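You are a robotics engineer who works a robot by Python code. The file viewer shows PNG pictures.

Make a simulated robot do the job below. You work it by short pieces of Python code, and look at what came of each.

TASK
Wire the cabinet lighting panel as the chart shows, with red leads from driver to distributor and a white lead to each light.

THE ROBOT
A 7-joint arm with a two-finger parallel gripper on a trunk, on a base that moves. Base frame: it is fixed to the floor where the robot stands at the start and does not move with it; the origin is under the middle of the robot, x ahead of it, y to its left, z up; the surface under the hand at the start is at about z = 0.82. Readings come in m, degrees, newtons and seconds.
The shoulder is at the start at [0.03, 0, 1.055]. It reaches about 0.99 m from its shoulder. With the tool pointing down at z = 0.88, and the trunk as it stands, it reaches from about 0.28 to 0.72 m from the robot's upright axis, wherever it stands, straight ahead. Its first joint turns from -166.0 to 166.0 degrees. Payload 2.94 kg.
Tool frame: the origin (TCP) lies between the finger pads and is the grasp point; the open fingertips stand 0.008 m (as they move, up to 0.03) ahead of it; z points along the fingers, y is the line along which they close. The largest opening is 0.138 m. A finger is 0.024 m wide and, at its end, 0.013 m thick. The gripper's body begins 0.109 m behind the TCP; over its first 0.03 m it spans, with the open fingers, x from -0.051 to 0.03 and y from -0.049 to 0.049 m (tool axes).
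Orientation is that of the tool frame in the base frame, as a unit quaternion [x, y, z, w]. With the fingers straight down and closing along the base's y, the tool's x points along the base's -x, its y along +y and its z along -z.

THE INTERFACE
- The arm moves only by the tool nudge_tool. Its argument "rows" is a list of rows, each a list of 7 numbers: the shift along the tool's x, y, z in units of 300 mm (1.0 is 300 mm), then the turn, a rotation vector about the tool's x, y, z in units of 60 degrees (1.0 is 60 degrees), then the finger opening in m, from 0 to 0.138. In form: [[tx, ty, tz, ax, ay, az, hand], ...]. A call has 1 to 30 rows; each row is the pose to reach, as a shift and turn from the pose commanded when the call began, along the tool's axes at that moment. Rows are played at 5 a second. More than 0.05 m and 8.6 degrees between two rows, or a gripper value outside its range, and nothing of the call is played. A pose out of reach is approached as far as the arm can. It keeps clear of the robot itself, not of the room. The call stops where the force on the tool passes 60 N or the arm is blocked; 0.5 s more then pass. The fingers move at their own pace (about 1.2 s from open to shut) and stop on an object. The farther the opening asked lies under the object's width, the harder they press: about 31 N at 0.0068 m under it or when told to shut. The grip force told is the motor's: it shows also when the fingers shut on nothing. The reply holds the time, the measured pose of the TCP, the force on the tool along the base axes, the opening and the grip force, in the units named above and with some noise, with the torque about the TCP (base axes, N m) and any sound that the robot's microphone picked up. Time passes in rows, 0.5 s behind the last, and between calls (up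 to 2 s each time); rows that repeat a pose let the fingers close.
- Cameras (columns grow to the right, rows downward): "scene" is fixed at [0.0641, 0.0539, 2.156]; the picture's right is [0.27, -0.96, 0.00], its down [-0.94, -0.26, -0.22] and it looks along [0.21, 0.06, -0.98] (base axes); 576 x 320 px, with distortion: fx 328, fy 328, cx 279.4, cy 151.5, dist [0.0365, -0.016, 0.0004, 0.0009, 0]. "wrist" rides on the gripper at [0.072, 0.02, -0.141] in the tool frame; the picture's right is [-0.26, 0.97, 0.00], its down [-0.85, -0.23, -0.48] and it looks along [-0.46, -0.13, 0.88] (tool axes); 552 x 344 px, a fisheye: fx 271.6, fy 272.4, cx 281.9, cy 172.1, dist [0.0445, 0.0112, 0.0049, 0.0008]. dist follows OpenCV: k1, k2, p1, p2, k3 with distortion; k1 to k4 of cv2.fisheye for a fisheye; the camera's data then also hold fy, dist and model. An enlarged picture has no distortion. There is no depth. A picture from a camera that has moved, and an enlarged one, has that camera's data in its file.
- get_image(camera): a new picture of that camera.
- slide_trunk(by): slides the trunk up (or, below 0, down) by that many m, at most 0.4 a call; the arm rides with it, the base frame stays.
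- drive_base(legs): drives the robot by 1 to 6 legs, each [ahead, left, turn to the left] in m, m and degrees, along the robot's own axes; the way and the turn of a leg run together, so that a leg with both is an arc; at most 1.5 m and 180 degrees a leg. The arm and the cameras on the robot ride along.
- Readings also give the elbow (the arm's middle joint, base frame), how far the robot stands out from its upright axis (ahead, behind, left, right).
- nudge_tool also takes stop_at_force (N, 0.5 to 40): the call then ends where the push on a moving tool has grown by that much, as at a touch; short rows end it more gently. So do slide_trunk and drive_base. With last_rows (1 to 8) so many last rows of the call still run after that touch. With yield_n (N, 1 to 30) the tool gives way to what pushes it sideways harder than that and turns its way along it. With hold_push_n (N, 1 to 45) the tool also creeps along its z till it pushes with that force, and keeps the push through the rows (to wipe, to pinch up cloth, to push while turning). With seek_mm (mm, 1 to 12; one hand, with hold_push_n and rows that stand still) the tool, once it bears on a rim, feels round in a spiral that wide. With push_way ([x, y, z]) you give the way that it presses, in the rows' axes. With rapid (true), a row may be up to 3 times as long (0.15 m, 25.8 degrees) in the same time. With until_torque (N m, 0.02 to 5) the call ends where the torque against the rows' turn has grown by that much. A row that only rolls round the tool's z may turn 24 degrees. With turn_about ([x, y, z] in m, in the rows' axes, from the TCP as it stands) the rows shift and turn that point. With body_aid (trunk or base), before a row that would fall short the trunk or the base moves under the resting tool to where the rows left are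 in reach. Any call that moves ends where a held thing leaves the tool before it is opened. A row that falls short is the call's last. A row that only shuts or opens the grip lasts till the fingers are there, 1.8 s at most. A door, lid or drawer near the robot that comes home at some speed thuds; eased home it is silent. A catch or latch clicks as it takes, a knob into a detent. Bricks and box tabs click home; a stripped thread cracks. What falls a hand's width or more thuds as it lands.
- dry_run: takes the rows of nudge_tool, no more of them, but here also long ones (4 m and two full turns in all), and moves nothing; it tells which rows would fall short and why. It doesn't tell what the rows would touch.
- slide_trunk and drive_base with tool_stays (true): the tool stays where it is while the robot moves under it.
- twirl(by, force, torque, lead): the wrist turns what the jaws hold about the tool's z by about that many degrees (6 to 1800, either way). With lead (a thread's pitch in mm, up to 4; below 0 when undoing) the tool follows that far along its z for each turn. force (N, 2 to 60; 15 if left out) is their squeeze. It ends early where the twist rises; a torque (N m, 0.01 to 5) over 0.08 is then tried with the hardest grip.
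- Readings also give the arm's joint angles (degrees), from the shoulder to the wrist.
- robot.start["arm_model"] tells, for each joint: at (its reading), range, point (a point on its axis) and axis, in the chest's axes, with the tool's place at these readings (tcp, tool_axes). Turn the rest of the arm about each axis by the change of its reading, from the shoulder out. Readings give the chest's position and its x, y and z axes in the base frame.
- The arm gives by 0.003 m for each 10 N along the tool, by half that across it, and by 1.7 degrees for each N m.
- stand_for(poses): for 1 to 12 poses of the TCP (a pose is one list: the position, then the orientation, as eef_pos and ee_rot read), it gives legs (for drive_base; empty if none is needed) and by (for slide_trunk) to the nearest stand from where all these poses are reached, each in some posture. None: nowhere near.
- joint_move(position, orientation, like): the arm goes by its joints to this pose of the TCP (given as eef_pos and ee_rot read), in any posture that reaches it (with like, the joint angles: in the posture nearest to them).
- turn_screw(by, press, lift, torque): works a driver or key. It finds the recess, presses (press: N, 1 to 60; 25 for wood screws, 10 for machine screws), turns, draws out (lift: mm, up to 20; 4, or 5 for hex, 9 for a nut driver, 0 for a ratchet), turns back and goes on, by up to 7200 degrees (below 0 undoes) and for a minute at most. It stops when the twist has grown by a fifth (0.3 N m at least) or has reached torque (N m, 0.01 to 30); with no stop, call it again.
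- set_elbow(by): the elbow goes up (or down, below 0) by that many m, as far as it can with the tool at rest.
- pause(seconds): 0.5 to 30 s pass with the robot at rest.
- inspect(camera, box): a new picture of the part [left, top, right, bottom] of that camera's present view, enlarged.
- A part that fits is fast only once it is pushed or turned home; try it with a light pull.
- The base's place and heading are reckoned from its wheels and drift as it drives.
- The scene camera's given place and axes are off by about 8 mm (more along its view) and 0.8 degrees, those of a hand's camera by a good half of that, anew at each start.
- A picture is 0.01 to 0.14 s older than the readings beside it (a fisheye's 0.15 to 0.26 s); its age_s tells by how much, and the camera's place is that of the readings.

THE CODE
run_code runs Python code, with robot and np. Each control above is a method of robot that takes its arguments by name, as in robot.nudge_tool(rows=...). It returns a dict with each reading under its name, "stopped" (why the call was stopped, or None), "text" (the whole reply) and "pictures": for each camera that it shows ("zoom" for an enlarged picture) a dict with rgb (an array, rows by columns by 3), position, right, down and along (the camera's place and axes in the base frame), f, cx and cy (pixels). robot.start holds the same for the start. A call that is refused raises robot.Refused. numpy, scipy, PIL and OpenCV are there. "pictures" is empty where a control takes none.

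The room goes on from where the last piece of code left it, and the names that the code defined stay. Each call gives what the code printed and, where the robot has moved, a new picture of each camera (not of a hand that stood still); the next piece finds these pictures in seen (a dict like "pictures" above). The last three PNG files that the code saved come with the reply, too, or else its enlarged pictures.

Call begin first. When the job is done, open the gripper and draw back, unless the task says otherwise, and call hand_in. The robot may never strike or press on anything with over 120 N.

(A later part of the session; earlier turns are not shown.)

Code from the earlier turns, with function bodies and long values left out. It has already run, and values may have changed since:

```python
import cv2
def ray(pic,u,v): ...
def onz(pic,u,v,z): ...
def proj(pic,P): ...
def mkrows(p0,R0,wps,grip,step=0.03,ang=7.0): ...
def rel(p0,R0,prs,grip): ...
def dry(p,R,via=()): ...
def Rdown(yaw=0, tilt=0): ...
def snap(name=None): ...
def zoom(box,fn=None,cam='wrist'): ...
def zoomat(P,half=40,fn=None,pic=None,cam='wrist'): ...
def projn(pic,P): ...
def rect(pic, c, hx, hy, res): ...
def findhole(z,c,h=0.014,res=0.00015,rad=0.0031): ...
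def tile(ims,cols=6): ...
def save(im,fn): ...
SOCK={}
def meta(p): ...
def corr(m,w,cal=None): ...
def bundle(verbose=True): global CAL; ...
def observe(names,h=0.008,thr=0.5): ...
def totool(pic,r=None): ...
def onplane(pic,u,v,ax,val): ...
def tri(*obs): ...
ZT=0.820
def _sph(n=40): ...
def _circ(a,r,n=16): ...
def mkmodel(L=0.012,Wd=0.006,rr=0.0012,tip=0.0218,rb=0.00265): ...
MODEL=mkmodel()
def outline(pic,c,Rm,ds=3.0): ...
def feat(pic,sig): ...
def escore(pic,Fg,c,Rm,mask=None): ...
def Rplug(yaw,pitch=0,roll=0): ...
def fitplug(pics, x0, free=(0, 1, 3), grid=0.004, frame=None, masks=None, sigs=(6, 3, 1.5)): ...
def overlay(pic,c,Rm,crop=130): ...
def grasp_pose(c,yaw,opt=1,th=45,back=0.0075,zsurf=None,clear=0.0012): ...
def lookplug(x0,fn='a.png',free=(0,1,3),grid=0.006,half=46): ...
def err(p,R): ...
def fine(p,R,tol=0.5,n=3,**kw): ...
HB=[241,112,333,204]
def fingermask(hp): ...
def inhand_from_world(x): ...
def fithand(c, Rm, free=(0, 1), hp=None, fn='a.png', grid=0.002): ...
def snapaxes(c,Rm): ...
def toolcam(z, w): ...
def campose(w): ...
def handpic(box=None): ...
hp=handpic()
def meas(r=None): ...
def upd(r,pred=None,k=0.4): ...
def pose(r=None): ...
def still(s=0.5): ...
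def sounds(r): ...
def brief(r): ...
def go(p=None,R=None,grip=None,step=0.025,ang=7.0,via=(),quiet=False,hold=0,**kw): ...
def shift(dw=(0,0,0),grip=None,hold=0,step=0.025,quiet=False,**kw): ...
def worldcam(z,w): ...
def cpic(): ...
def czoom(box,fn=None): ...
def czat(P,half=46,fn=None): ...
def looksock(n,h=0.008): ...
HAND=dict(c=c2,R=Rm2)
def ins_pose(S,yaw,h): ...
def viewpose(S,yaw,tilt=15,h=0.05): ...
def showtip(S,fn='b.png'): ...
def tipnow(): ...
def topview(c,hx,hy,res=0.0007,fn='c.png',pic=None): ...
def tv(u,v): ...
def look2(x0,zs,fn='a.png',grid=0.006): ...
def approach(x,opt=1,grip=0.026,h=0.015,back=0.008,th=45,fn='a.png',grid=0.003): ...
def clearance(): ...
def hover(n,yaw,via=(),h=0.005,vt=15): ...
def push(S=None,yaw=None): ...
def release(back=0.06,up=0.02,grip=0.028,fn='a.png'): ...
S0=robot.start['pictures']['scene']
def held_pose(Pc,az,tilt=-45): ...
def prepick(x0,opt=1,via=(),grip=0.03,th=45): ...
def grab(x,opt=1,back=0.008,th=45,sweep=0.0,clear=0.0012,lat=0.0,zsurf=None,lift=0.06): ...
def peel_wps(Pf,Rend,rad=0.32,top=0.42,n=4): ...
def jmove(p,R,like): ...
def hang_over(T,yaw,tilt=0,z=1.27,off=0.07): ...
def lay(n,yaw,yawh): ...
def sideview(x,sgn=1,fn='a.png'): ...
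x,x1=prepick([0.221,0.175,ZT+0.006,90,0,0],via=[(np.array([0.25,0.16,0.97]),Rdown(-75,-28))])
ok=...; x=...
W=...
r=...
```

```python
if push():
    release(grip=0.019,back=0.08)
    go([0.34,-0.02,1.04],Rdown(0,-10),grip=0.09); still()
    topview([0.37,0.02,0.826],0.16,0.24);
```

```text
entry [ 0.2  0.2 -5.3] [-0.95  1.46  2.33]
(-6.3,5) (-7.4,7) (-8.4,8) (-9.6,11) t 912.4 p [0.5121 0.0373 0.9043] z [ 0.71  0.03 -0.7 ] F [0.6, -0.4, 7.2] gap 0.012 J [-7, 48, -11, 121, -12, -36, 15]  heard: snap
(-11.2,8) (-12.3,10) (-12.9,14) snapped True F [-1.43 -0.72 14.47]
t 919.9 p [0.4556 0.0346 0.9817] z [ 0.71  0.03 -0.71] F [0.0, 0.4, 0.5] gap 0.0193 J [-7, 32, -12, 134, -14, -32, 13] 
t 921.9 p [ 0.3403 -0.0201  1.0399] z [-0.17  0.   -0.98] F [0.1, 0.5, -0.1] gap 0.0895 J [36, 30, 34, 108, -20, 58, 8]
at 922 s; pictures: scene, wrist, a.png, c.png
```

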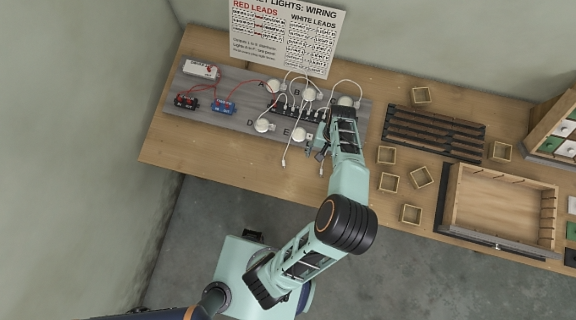

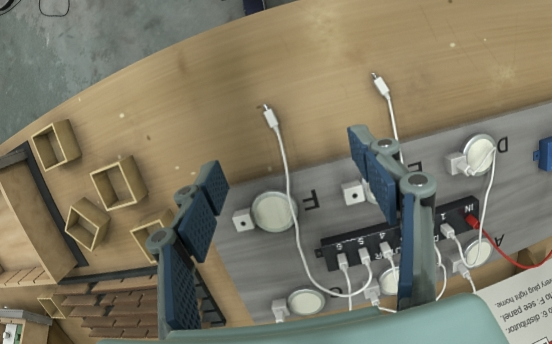

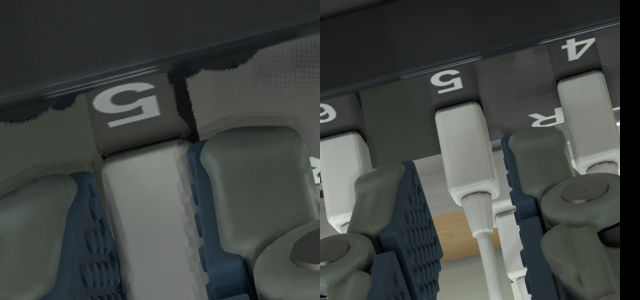

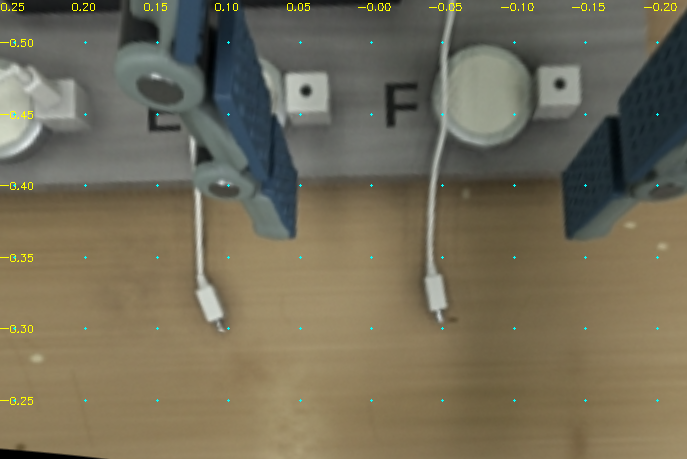

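```python
x,x1=prepick([0.325,-0.044,ZT+0.006,189,0,0])
ok=False
if x1 is not None:
    x=approach(x,grip=0.026)
    ok=grab(x,back=0.0085)
if ok:
    S=hover('E',-10,via=[(np.array([0.37,-0.02,0.98]),Rdown(0,-20))])
```

```text
first [  0.3266  -0.0436   0.826  189.6167   0.       0.    ] 0.59
every row is in reach
t 924.0 p [ 0.3445 -0.0403  0.8995] z [-0.7  -0.12 -0.71] F [0.4, -0.5, 0.1] gap 0.0297 J [18, 69, 23, 70, -28, 90, 2] 
flat [  0.327   -0.0436   0.826  189.4927   0.       0.    ] 0.63 
free2 [  0.3269  -0.0436   0.826  189.6812   2.2208  -0.2754] 0.63 
free1 [  0.3266  -0.0436   0.826  189.8043   1.4807   1.5834] 0.59
plug [  0.3266  -0.0448   0.826  189.5623   0.       0.    ] score 0.635
at grasp F [0.12, 0.35, 1.17] [ 0.6  0.3 -0.4]
expected c [-1.  -0.3 30.3] gap 0.0121
inhand d [-0.61 -0.    0.  ] [0. 0. 0.] score 0.574 c [-1.5  0.  29.9] axis [0.708 0.    0.707] tip [14.   0.  45.3]
t 930.9 p [ 0.3465 -0.0415  0.908 ] z [-0.7  -0.12 -0.71] F [-0.3, -0.2, 0.4] gap 0.0121 J [18, 69, 23, 70, -28, 91, 1] 
inhand d [ 0.05 -0.03  0.  ] [0. 0. 0.] score 0.513 c [-1.4  0.  29.9] axis [0.708 0.    0.707] tip [14.   0.  45.3]
corner clearance mm 4.2
t 933.4 p [0.4422 0.0401 0.9711] z [ 0.25 -0.05 -0.97] F [0.1, 0.1, -0.7] gap 0.0121 J [14, 33, 18, 114, -35, 22, 41] 
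socket E d [-1.6  1.2] score 0.72
t 936.7 p [0.4219 0.0445 0.9206] z [ 0.7  -0.12 -0.71] F [0.6, 0.2, -1.0] gap 0.0121 J [-48, 56, -44, 137, -10, -43, 52] 
inhand d [0.22 0.1  0.  ] [0. 0. 0.] score 0.494 c [-1.3 -0.1 30.1] axis [0.708 0.    0.707] tip [14.1 -0.1 45.5]
tip-S mm [-0.4  0.1  5.4]
near: lat mm 0.2 radial -2.2 score 0.65
tip-S mm [-0.5 -0.1  5.4]
at 937 s; pictures: scene, wrist, a.png, b.png
```

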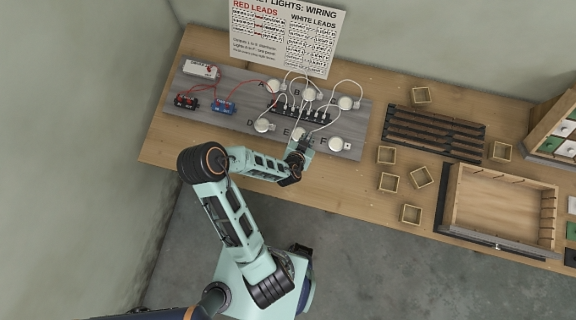

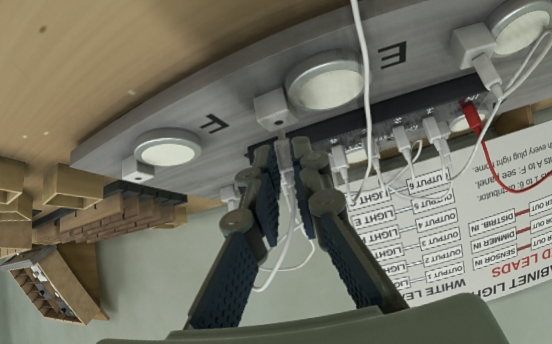

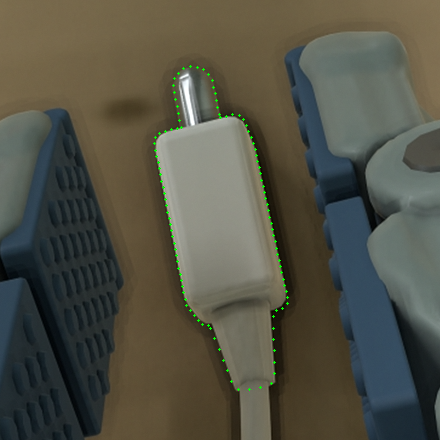

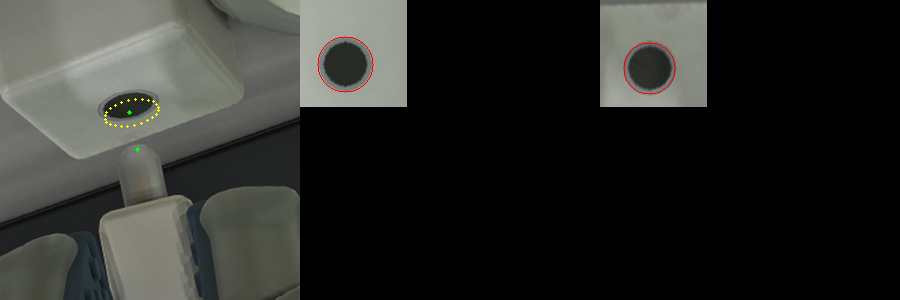

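```python
if push():
    release(grip=0.026,back=0.045,up=0.015)
    go([0.35,0.10,1.04],Rdown(-5,-10),grip=0.07,via=[(np.array([0.38,0.06,1.01]),Rdown(-10,25))]); still()
    x,s=fitplug([czat(np.array([0.319,0.113,0.826]))],[0.319,0.113,ZT+0.006,203,0,0],grid=0.006); print(x,s)
    topview([0.40,0.08,0.85],0.16,0.24);
```

```text
entry [-0.1  0.2 -5.4] [-0.2  -0.56  4.52]
(-6.8,6) (-7.8,9) (-8.7,9) t 942.6 p [0.4223 0.0449 0.9044] z [ 0.7  -0.13 -0.7 ] F [0.0, 0.5, 8.3] gap 0.0121 J [-49, 60, -43, 136, -7, -44, 53]  heard: snap
(-10.8,8) (-12.1,11) (-12.8,17) snapped True F [-1.22 -0.22 17.21]
t 949.4 p [0.3911 0.0505 0.952 ] z [ 0.7  -0.13 -0.7 ] F [0.2, 0.4, -0.1] gap 0.0259 J [-53, 49, -47, 144, -9, -42, 50] 
t 952.1 p [0.3497 0.0994 1.0398] z [-0.17  0.01 -0.98] F [0.1, -0.5, 0.0] gap 0.0695 J [15, 28, 26, 107, -12, 57, 22] 
[  0.3194   0.1126   0.826  201.862    0.       0.    ] 0.5969538688659668
at 953 s; pictures: scene, wrist, a.png, c.png
```

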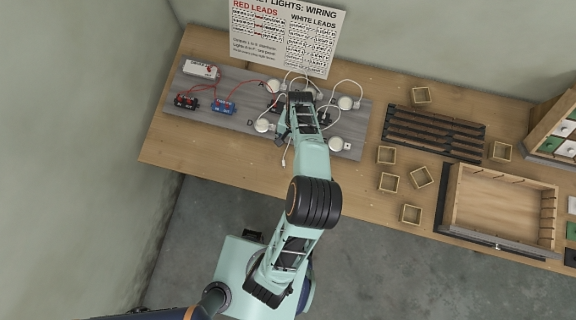

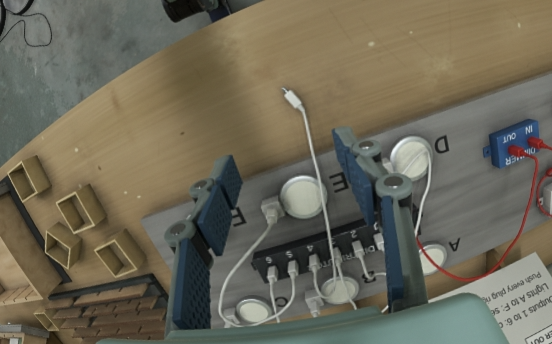

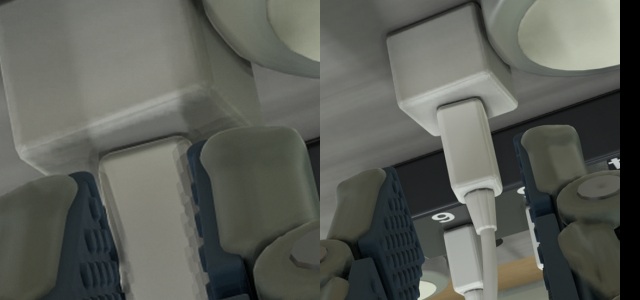

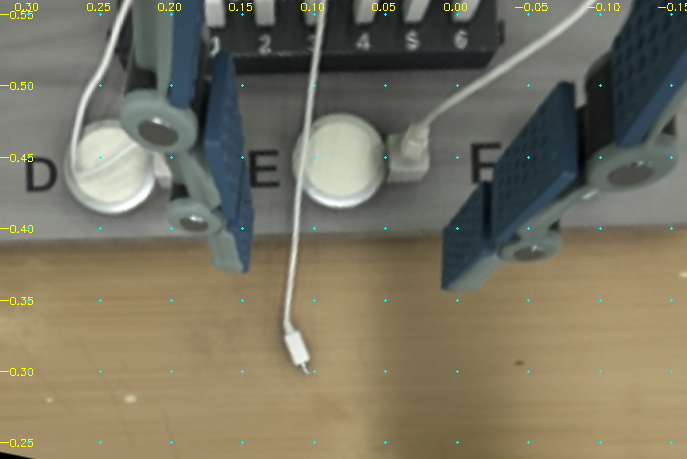

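```python
p,R=grasp_pose(x[:3],182,back=0.008)
go(p+[-0.02,0,0.07],R,grip=0.03); go(p+[0,0,0.02],R,step=0.01); still()
x,z=lookplug(x,grid=0.003)
p,R=grasp_pose(x[:3],182,back=0.008)
r=go(p,R,step=0.003,hold=3,stop_at_force=6); print(r.get('mean force'),err(p,R))
ims=[cv2.resize(czoom(HB)['rgb'],(300,300),interpolation=cv2.INTER_AREA)]
if not r['stopped']:
    for g in (0.02,0.014,0.0):
        r=shift(grip=g,hold=2,quiet=True); ims.append(cv2.resize(czoom(HB)['rgb'],(300,300),interpolation=cv2.INTER_AREA))
    still(); print(r['finger_gap'])
    c,Rm=snapaxes(*inhand_from_world(np.r_[x[:3],182,0,0])); c[1]=0
    c,Rm=fithand(c,Rm,fn='b.png',grid=0.004); HAND.update(c=c,R=Rm); clearance()
save(tile(ims),'a.png')
```

```text
t 954.2 p [0.319  0.1129 0.9193] z [-0.71 -0.03 -0.71] F [-0.6, -0.2, 0.1] gap 0.0297 J [7, 64, 23, 77, -13, 86, 16] 
t 955.9 p [0.3381 0.1132 0.8695] z [-0.71 -0.03 -0.71] F [0.9, -0.1, 0.1] gap 0.0297 J [5, 72, 21, 69, -14, 86, 15] 
plug [  0.3195   0.1115   0.826  200.9096   0.       0.    ] score 0.538
t 958.6 p [0.3387 0.1123 0.8495] z [-0.71 -0.03 -0.71] F [-0.8, 0.3, 3.4] gap 0.0297 J [4, 75, 21, 66, -15, 85, 14] 
[0.05, 0.54, 1.63] (array([0.2185, 0.0776, 0.3477]), array([0.0016, 0.0113, 0.0424]))
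0.0121
inhand d [5.76 0.34 0.  ] [0. 0. 0.] score 0.475 c [ 1.2 -0.3 34.5] axis [0.707 0.    0.707] tip [16.7 -0.3 50. ]
corner clearance mm 9.4
at 963 s; pictures: scene, wrist, b.png, a.png
```

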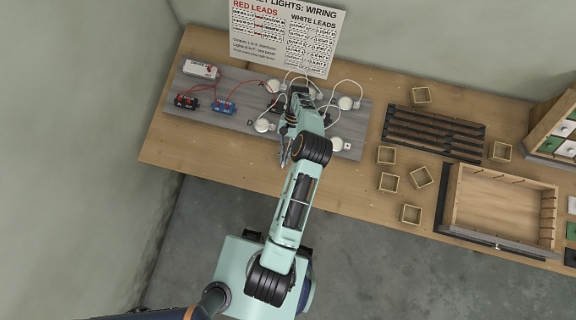

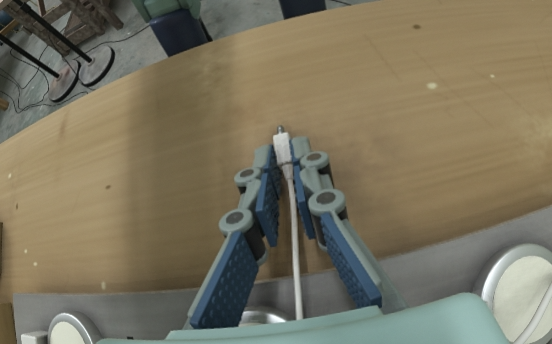

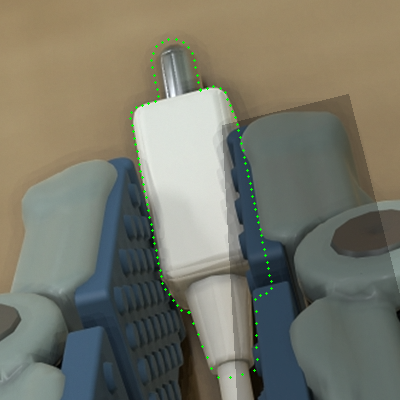

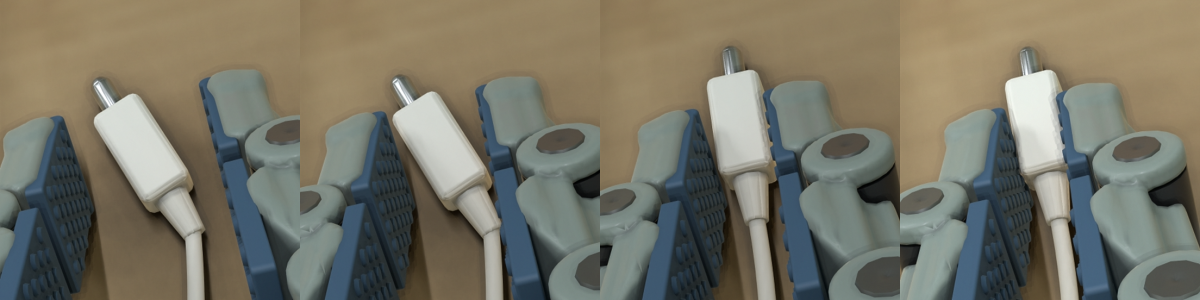

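```python
p,R=pose(); cw=p+R@HAND['c']
shift(grip=0.024,hold=2,quiet=True); shift([0,0,0.012],step=0.006,quiet=True); still()
x,z=lookplug([cw[0],cw[1],ZT+0.006,182,0,0],grid=0.004)
if abs(x[3]-182)<6:
    ok=grab(x,back=0.008)
```

```text
plug [  0.3135   0.1113   0.826  180.4335   0.       0.    ] score 0.525
at grasp F [0.32, -0.07, 0.34] [-0.3  0.5  0. ]
expected c [-3.3 -0.9 29.5] gap 0.0121
inhand d [-0.84  0.21  0.  ] [0. 0. 0.] score 0.492 c [-3.9 -0.2 28.9] axis [0.708 0.    0.706] tip [11.5 -0.2 44.3]
t 970.0 p [0.3319 0.1124 0.909 ] z [-0.71 -0.01 -0.71] F [-0.2, 0.7, -1.4] gap 0.0121 J [7, 67, 23, 73, -13, 87, 17] 
inhand d [-0.09 -0.05  0.  ] [0. 0. 0.] score 0.505 c [-3.9 -0.2 28.8] axis [0.708 0.    0.706] tip [11.5 -0.2 44.2]
corner clearance mm 1.6
at 970 s; pictures: scene, wrist, a.png, b.png
```

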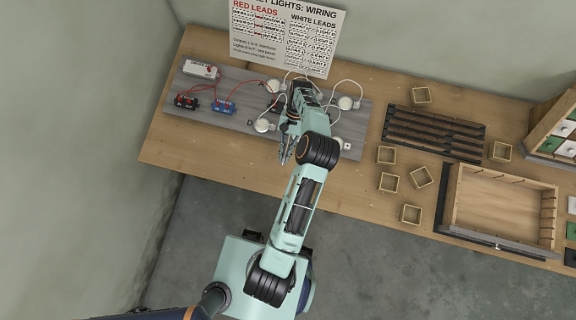

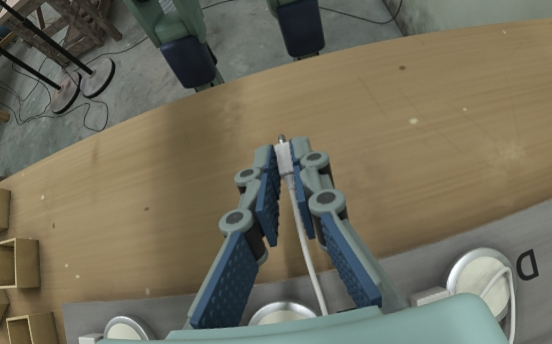

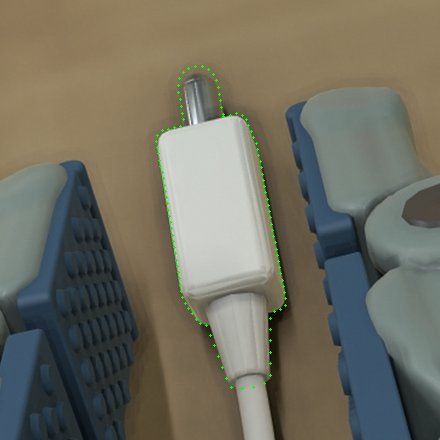

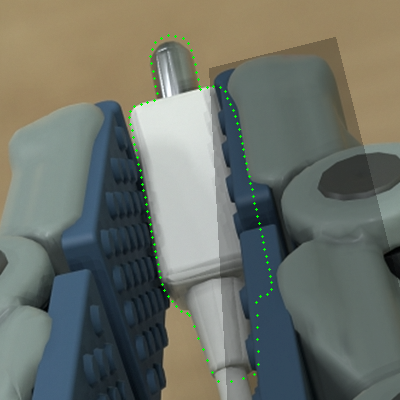

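```python
MODEL0=MODEL
hn=handpic()
for L_,W_,tip_ in ((0.012,0.006,0.0218),(0.0118,0.0058,0.0215)):
    MODEL=mkmodel(L=L_,Wd=W_,tip=tip_,rb=0.00255)
    print('ref'); fithand(np.array([-0.0047,0,0.0299]),HAND['R'],free=(0,1,4),hp=hp,fn='a.png')
    print('now'); c3,R3=fithand(HAND['c'],HAND['R'],free=(0,1,4),hp=hn,fn='b.png')
MODEL=MODEL0
save(tile([hp['rgb'][100:520,130:400],hn['rgb'][100:520,130:400]]),'c.png')
```

```text
ref
inhand d [ 0.01 -0.01  0.  ] [0.  0.1 0. ] score 0.712 c [-4.7  0.  29.9] axis [0.706 0.    0.708] tip [10.7  0.  45.3]
now
inhand d [0.18 0.08 0.  ] [0.  5.2 0. ] score 0.57 c [-3.8 -0.2 28.9] axis [0.641 0.    0.767] tip [10.2 -0.2 45.7]
ref
inhand d [0.21 0.17 0.  ] [0.  0.3 0. ] score 0.725 c [-4.6 -0.2 30. ] axis [0.704 0.    0.71 ] tip [10.8 -0.2 45.5]
now
inhand d [0.34 0.28 0.  ] [0.  4.3 0. ] score 0.568 c [-3.7 -0.4 29.1] axis [0.653 0.    0.758] tip [10.5 -0.4 45.6]
at 970 s; pictures: a.png, b.png, c.png
```

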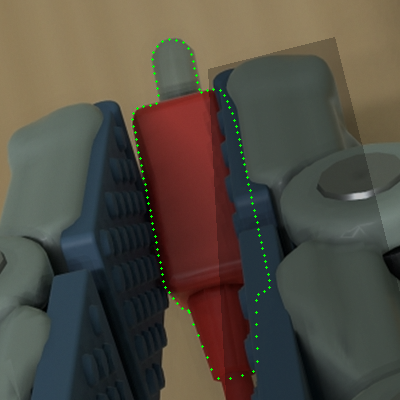

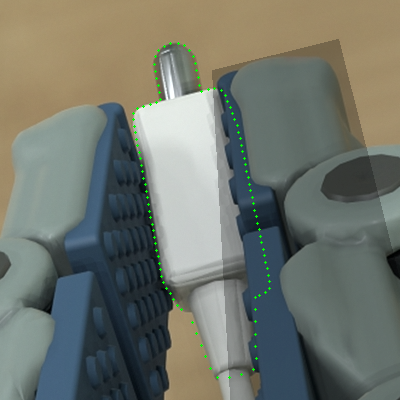

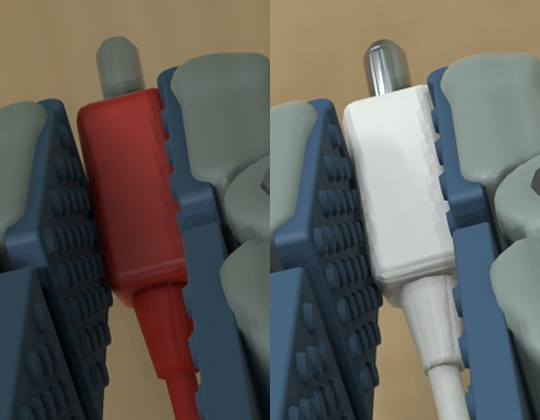

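```python
HAND['R']=HAND['R']@Rplug(0,3,0); HAND['c']=np.array([-0.0040,-0.0002,0.0286]); clearance()
S=hover('F',-5,via=[(np.array([0.37,0.11,1.0]),Rdown(0,-25)),(np.array([0.42,0.04,1.07]),Rdown(0,-5)),(np.array([0.44,-0.08,1.04]),Rdown(-5,10))])
```

```text
corner clearance mm 2.1
t 974.3 p [ 0.4433 -0.1139  0.9687] z [ 0.26 -0.02 -0.97] F [0.1, -1.0, -1.0] gap 0.0121 J [34, 36, 19, 108, -20, 22, 2] 
socket F d [-0.7  0.5] score 0.67
t 977.1 p [ 0.4267 -0.1139  0.9194] z [ 0.67 -0.06 -0.74] F [-0.4, 0.4, 0.3] gap 0.0121 J [30, 42, 6, 130, -19, -33, -1] 
inhand d [0.38 0.06 0.  ] [0. 0. 0.] score 0.407 c [-3.7 -0.3 28.9] axis [0.67  0.    0.742] tip [10.9 -0.3 45.1]
tip-S mm [-0.5 -1.1  5.8]
near: lat mm 0.6 radial -3.6 score 0.59
tip-S mm [-0.6 -1.8  5.8]
at 978 s; pictures: scene, wrist, b.png
```

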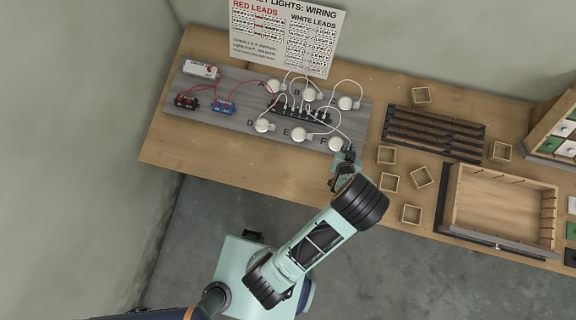

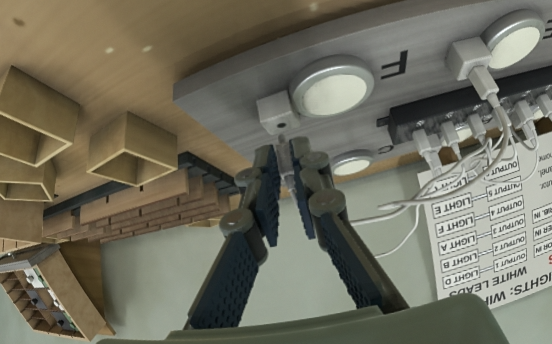

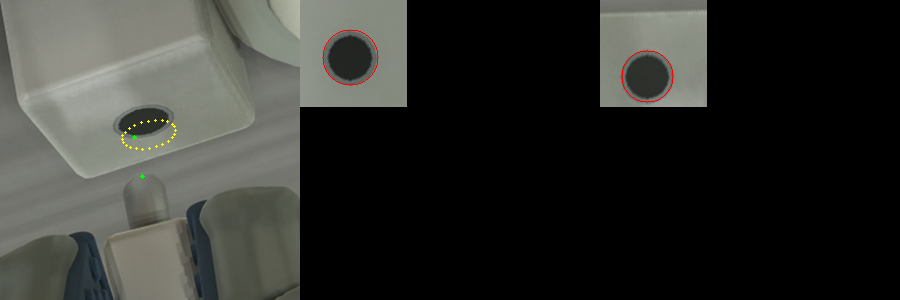

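```python
if push():
    release(grip=0.028,back=0.06,up=0.02)
    go([0.36,-0.08,1.06],Rdown(-5,15),grip=0.138); still()
    z=robot.inspect(camera='scene',box=[165,50,380,170])['pictures']['zoom']; save(z['rgb'],'b.png')
```

```text
entry [ 0.2  0.1 -5.3] [-0.57 -0.36  3.85]
(-6.4,6) (-7.0,8) (-8.6,10) t 982.9 p [ 0.427  -0.1127  0.9027] z [ 0.67 -0.06 -0.74] F [-0.3, 0.2, 7.0] gap 0.0121 J [30, 45, 5, 129, -19, -35, -2]  heard: snap
(-11.0,8) (-12.7,10) (-13.6,15) snapped True F [-3.78  0.19 14.75]
t 991.0 p [ 0.3868 -0.1096  0.9686] z [ 0.67 -0.06 -0.74] F [0.0, -0.3, 0.6] gap 0.0281 J [34, 31, 7, 139, -23, -31, 0] 
t 992.3 p [ 0.3596 -0.0808  1.0603] z [ 0.26 -0.02 -0.97] F [0.7, -0.2, -0.7] gap 0.138 J [61, 19, 48, 124, -23, 29, 7]
at 993 s; pictures: scene, wrist, a.png, b.png
```

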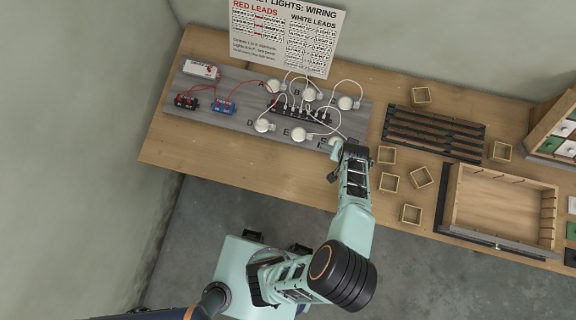

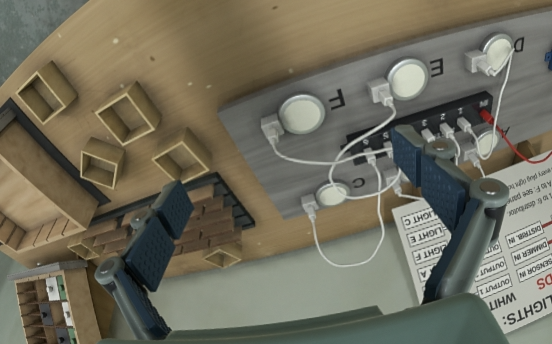

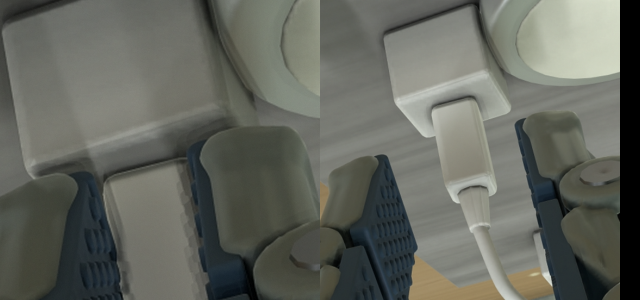

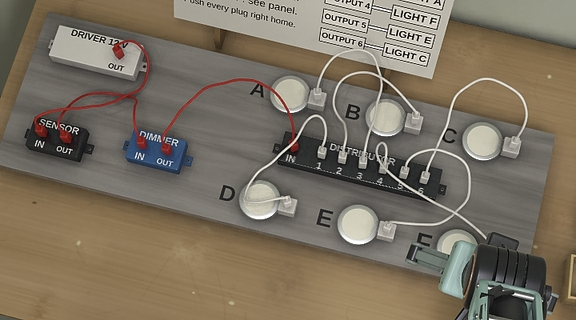

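```python
def check(names):
    ims=[]
    for n in names:
        z=czat(SOCK[n]+[0,0,0.012],24)
        c=projn(z,SOCK[n]+[0,0,0.012]); d=np.linalg.norm(SOCK[n]-z['position']); h=int(0.028/d*z['f'])
        M=cv2.getRotationMatrix2D((float(c[0]),float(c[1])),0,1)
        up=projn(z,SOCK[n]+[0,0,0.03])-c; ang=np.degrees(np.arctan2(up[0],-up[1]))
        M=cv2.getRotationMatrix2D((float(c[0]),float(c[1])),ang,110/h); M[:,2]+=np.array([110,110])-c
        im=cv2.warpAffine(z['rgb'],M,(220,220),flags=cv2.INTER_AREA); cv2.putText(im,n,(4,18),0,0.6,(255,255,0),2); ims.append(im)
    return ims
r=jmove([0.34,-0.06,1.04],Rdown(0,20),[15,15,0,125,0,20,10])
go([0.35,-0.07,0.97],Rdown(0,33)); still(); ims=check(['F','C','6','5','E','B'])
go([0.35,0.13,0.97],Rdown(0,33)); still(); ims+=check(['4','3','2','1','IN','A','D'])
go([0.35,0.47,0.97],Rdown(15,33)); still(); ims+=check(['dOUT','dIN','sOUT','sIN','drv'])
save(tile(ims),'a.png')
```

```text
t 993.9 p [ 0.3407 -0.06    1.0406] z [ 0.34 -0.   -0.94] F [0.2, -0.3, -0.4] gap 0.138 J [45, 13, 29, 133, -1, 15, -16] 
t 995.0 p [ 0.3487 -0.0702  0.9696] z [ 0.54  0.   -0.84] F [0.3, 0.4, 0.7] gap 0.138 J [54, 29, 32, 142, -1, -16, -27] 
t 997.7 p [0.3502 0.1301 0.9698] z [ 0.54  0.   -0.84] F [0.5, 0.7, -0.2] gap 0.138 J [8, 27, 26, 143, 42, -28, -31] 
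t 1001.4 p [0.3504 0.4702 0.9698] z [ 0.53  0.14 -0.84] F [-0.2, -1.1, -0.1] gap 0.138 J [-29, 44, 31, 107, 89, -38, -67]
at 1002 s; pictures: scene, wrist, a.png
```

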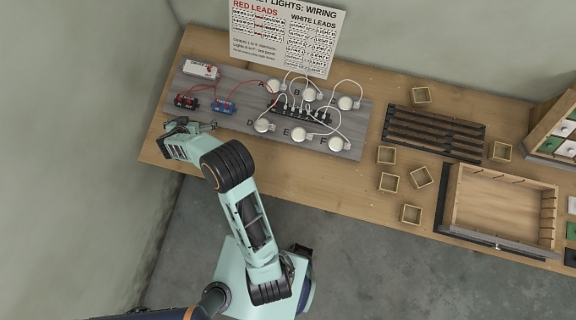

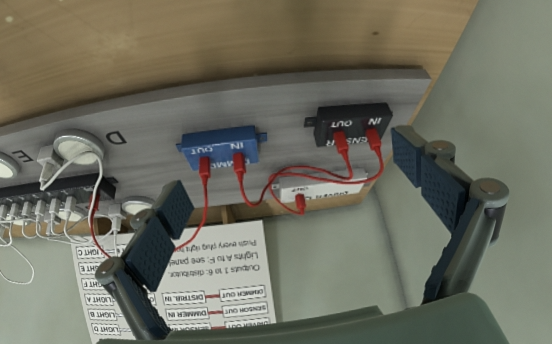

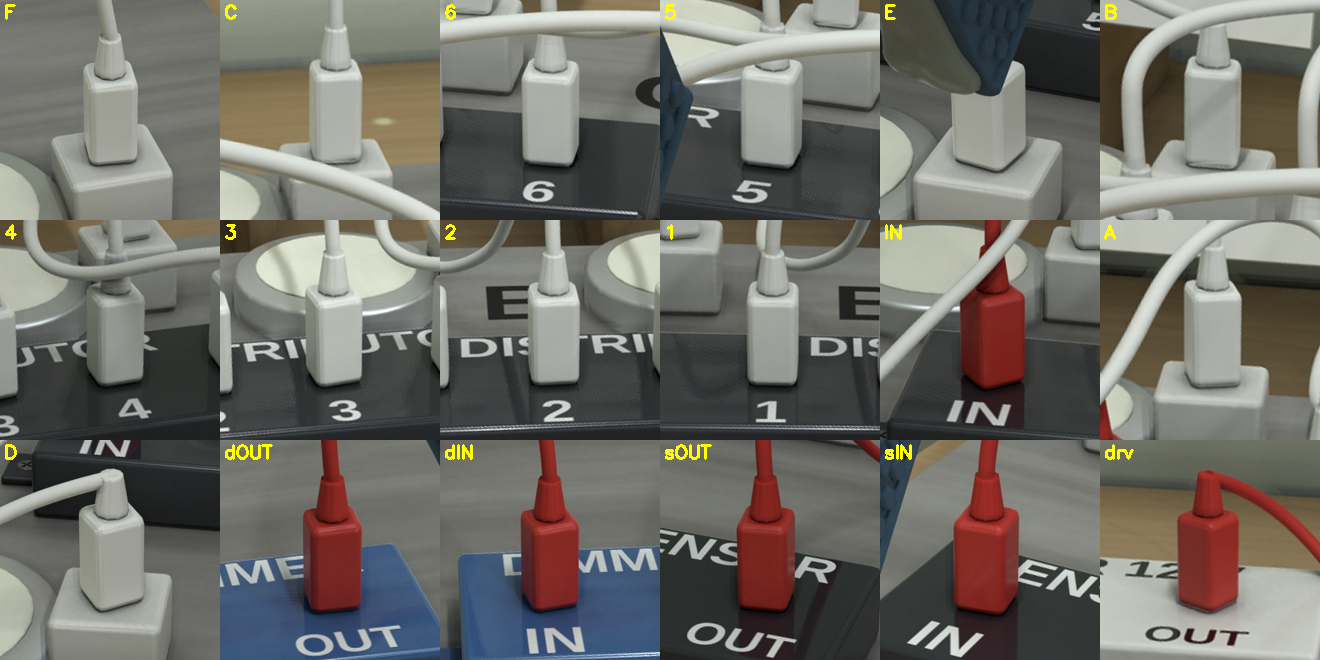

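```python
go([0.25,0.40,1.08],Rdown(10,10),via=[(np.array([0.31,0.46,1.02]),Rdown(15,25))])
r=jmove([0.20,0.33,1.18],Rdown(0,0),[-45,5,0,110,0,65,45]); r=still(3.0); print(sounds(r),r['finger_gap'])
S1=robot.get_image(camera='scene')['pictures']['scene']
a,_=rect(S0,[0.52,-0.45,0.86],0.36,0.40,0.0015); b,_=rect(S1,[0.52,-0.45,0.86],0.36,0.40,0.0015)
save(tile([a,b]),'a.png')
z=robot.inspect(camera='scene',box=[165,50,380,170])['pictures']['zoom']; save(z['rgb'],'b.png')
z=robot.inspect(camera='scene',box=[375,60,471,113])['pictures']['zoom']
a,_=rect(S0,[0.745,-0.39,0.87],0.07,0.07,0.0005); b,_=rect(z,[0.745,-0.39,0.87],0.07,0.07,0.0005); save(tile([a,b]),'c.png')
```

```text
t 1004.0 p [0.2505 0.3999 1.0812] z [ 0.17  0.03 -0.99] F [-1.1, 0.7, -0.9] gap 0.138 J [-6, 29, 56, 111, 138, -51, -106] 
t 1008.3 p [0.1996 0.3292 1.1798] z [-0.  0. -1.] F [0.5, -0.3, -0.6] gap 0.138 J [-43, 4, 2, 111, 0, 63, 46] 
[] 0.138
at 1011 s; pictures: scene, wrist, a.png, b.png, c.png
```

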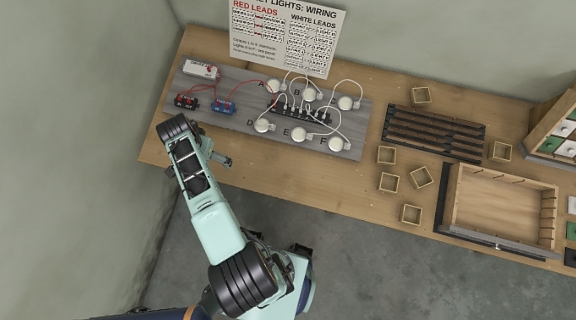

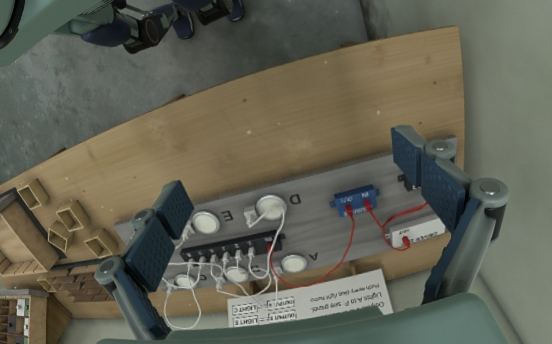

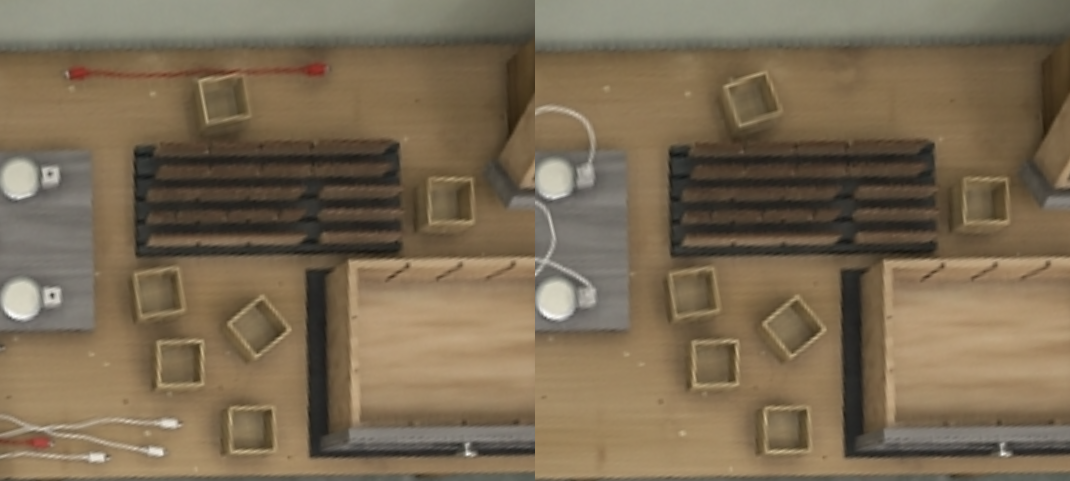

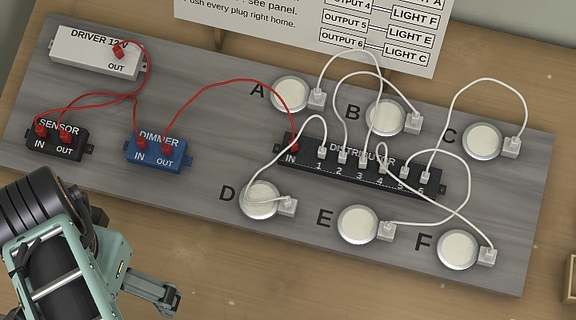

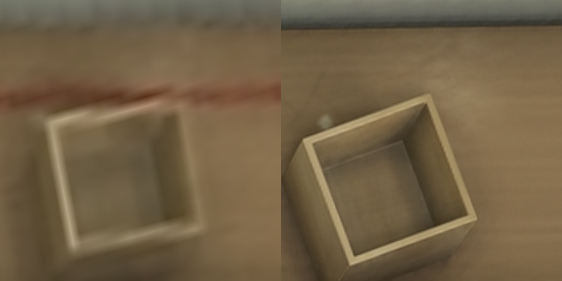

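Request:
hand_in()

```text
Handed in.
```

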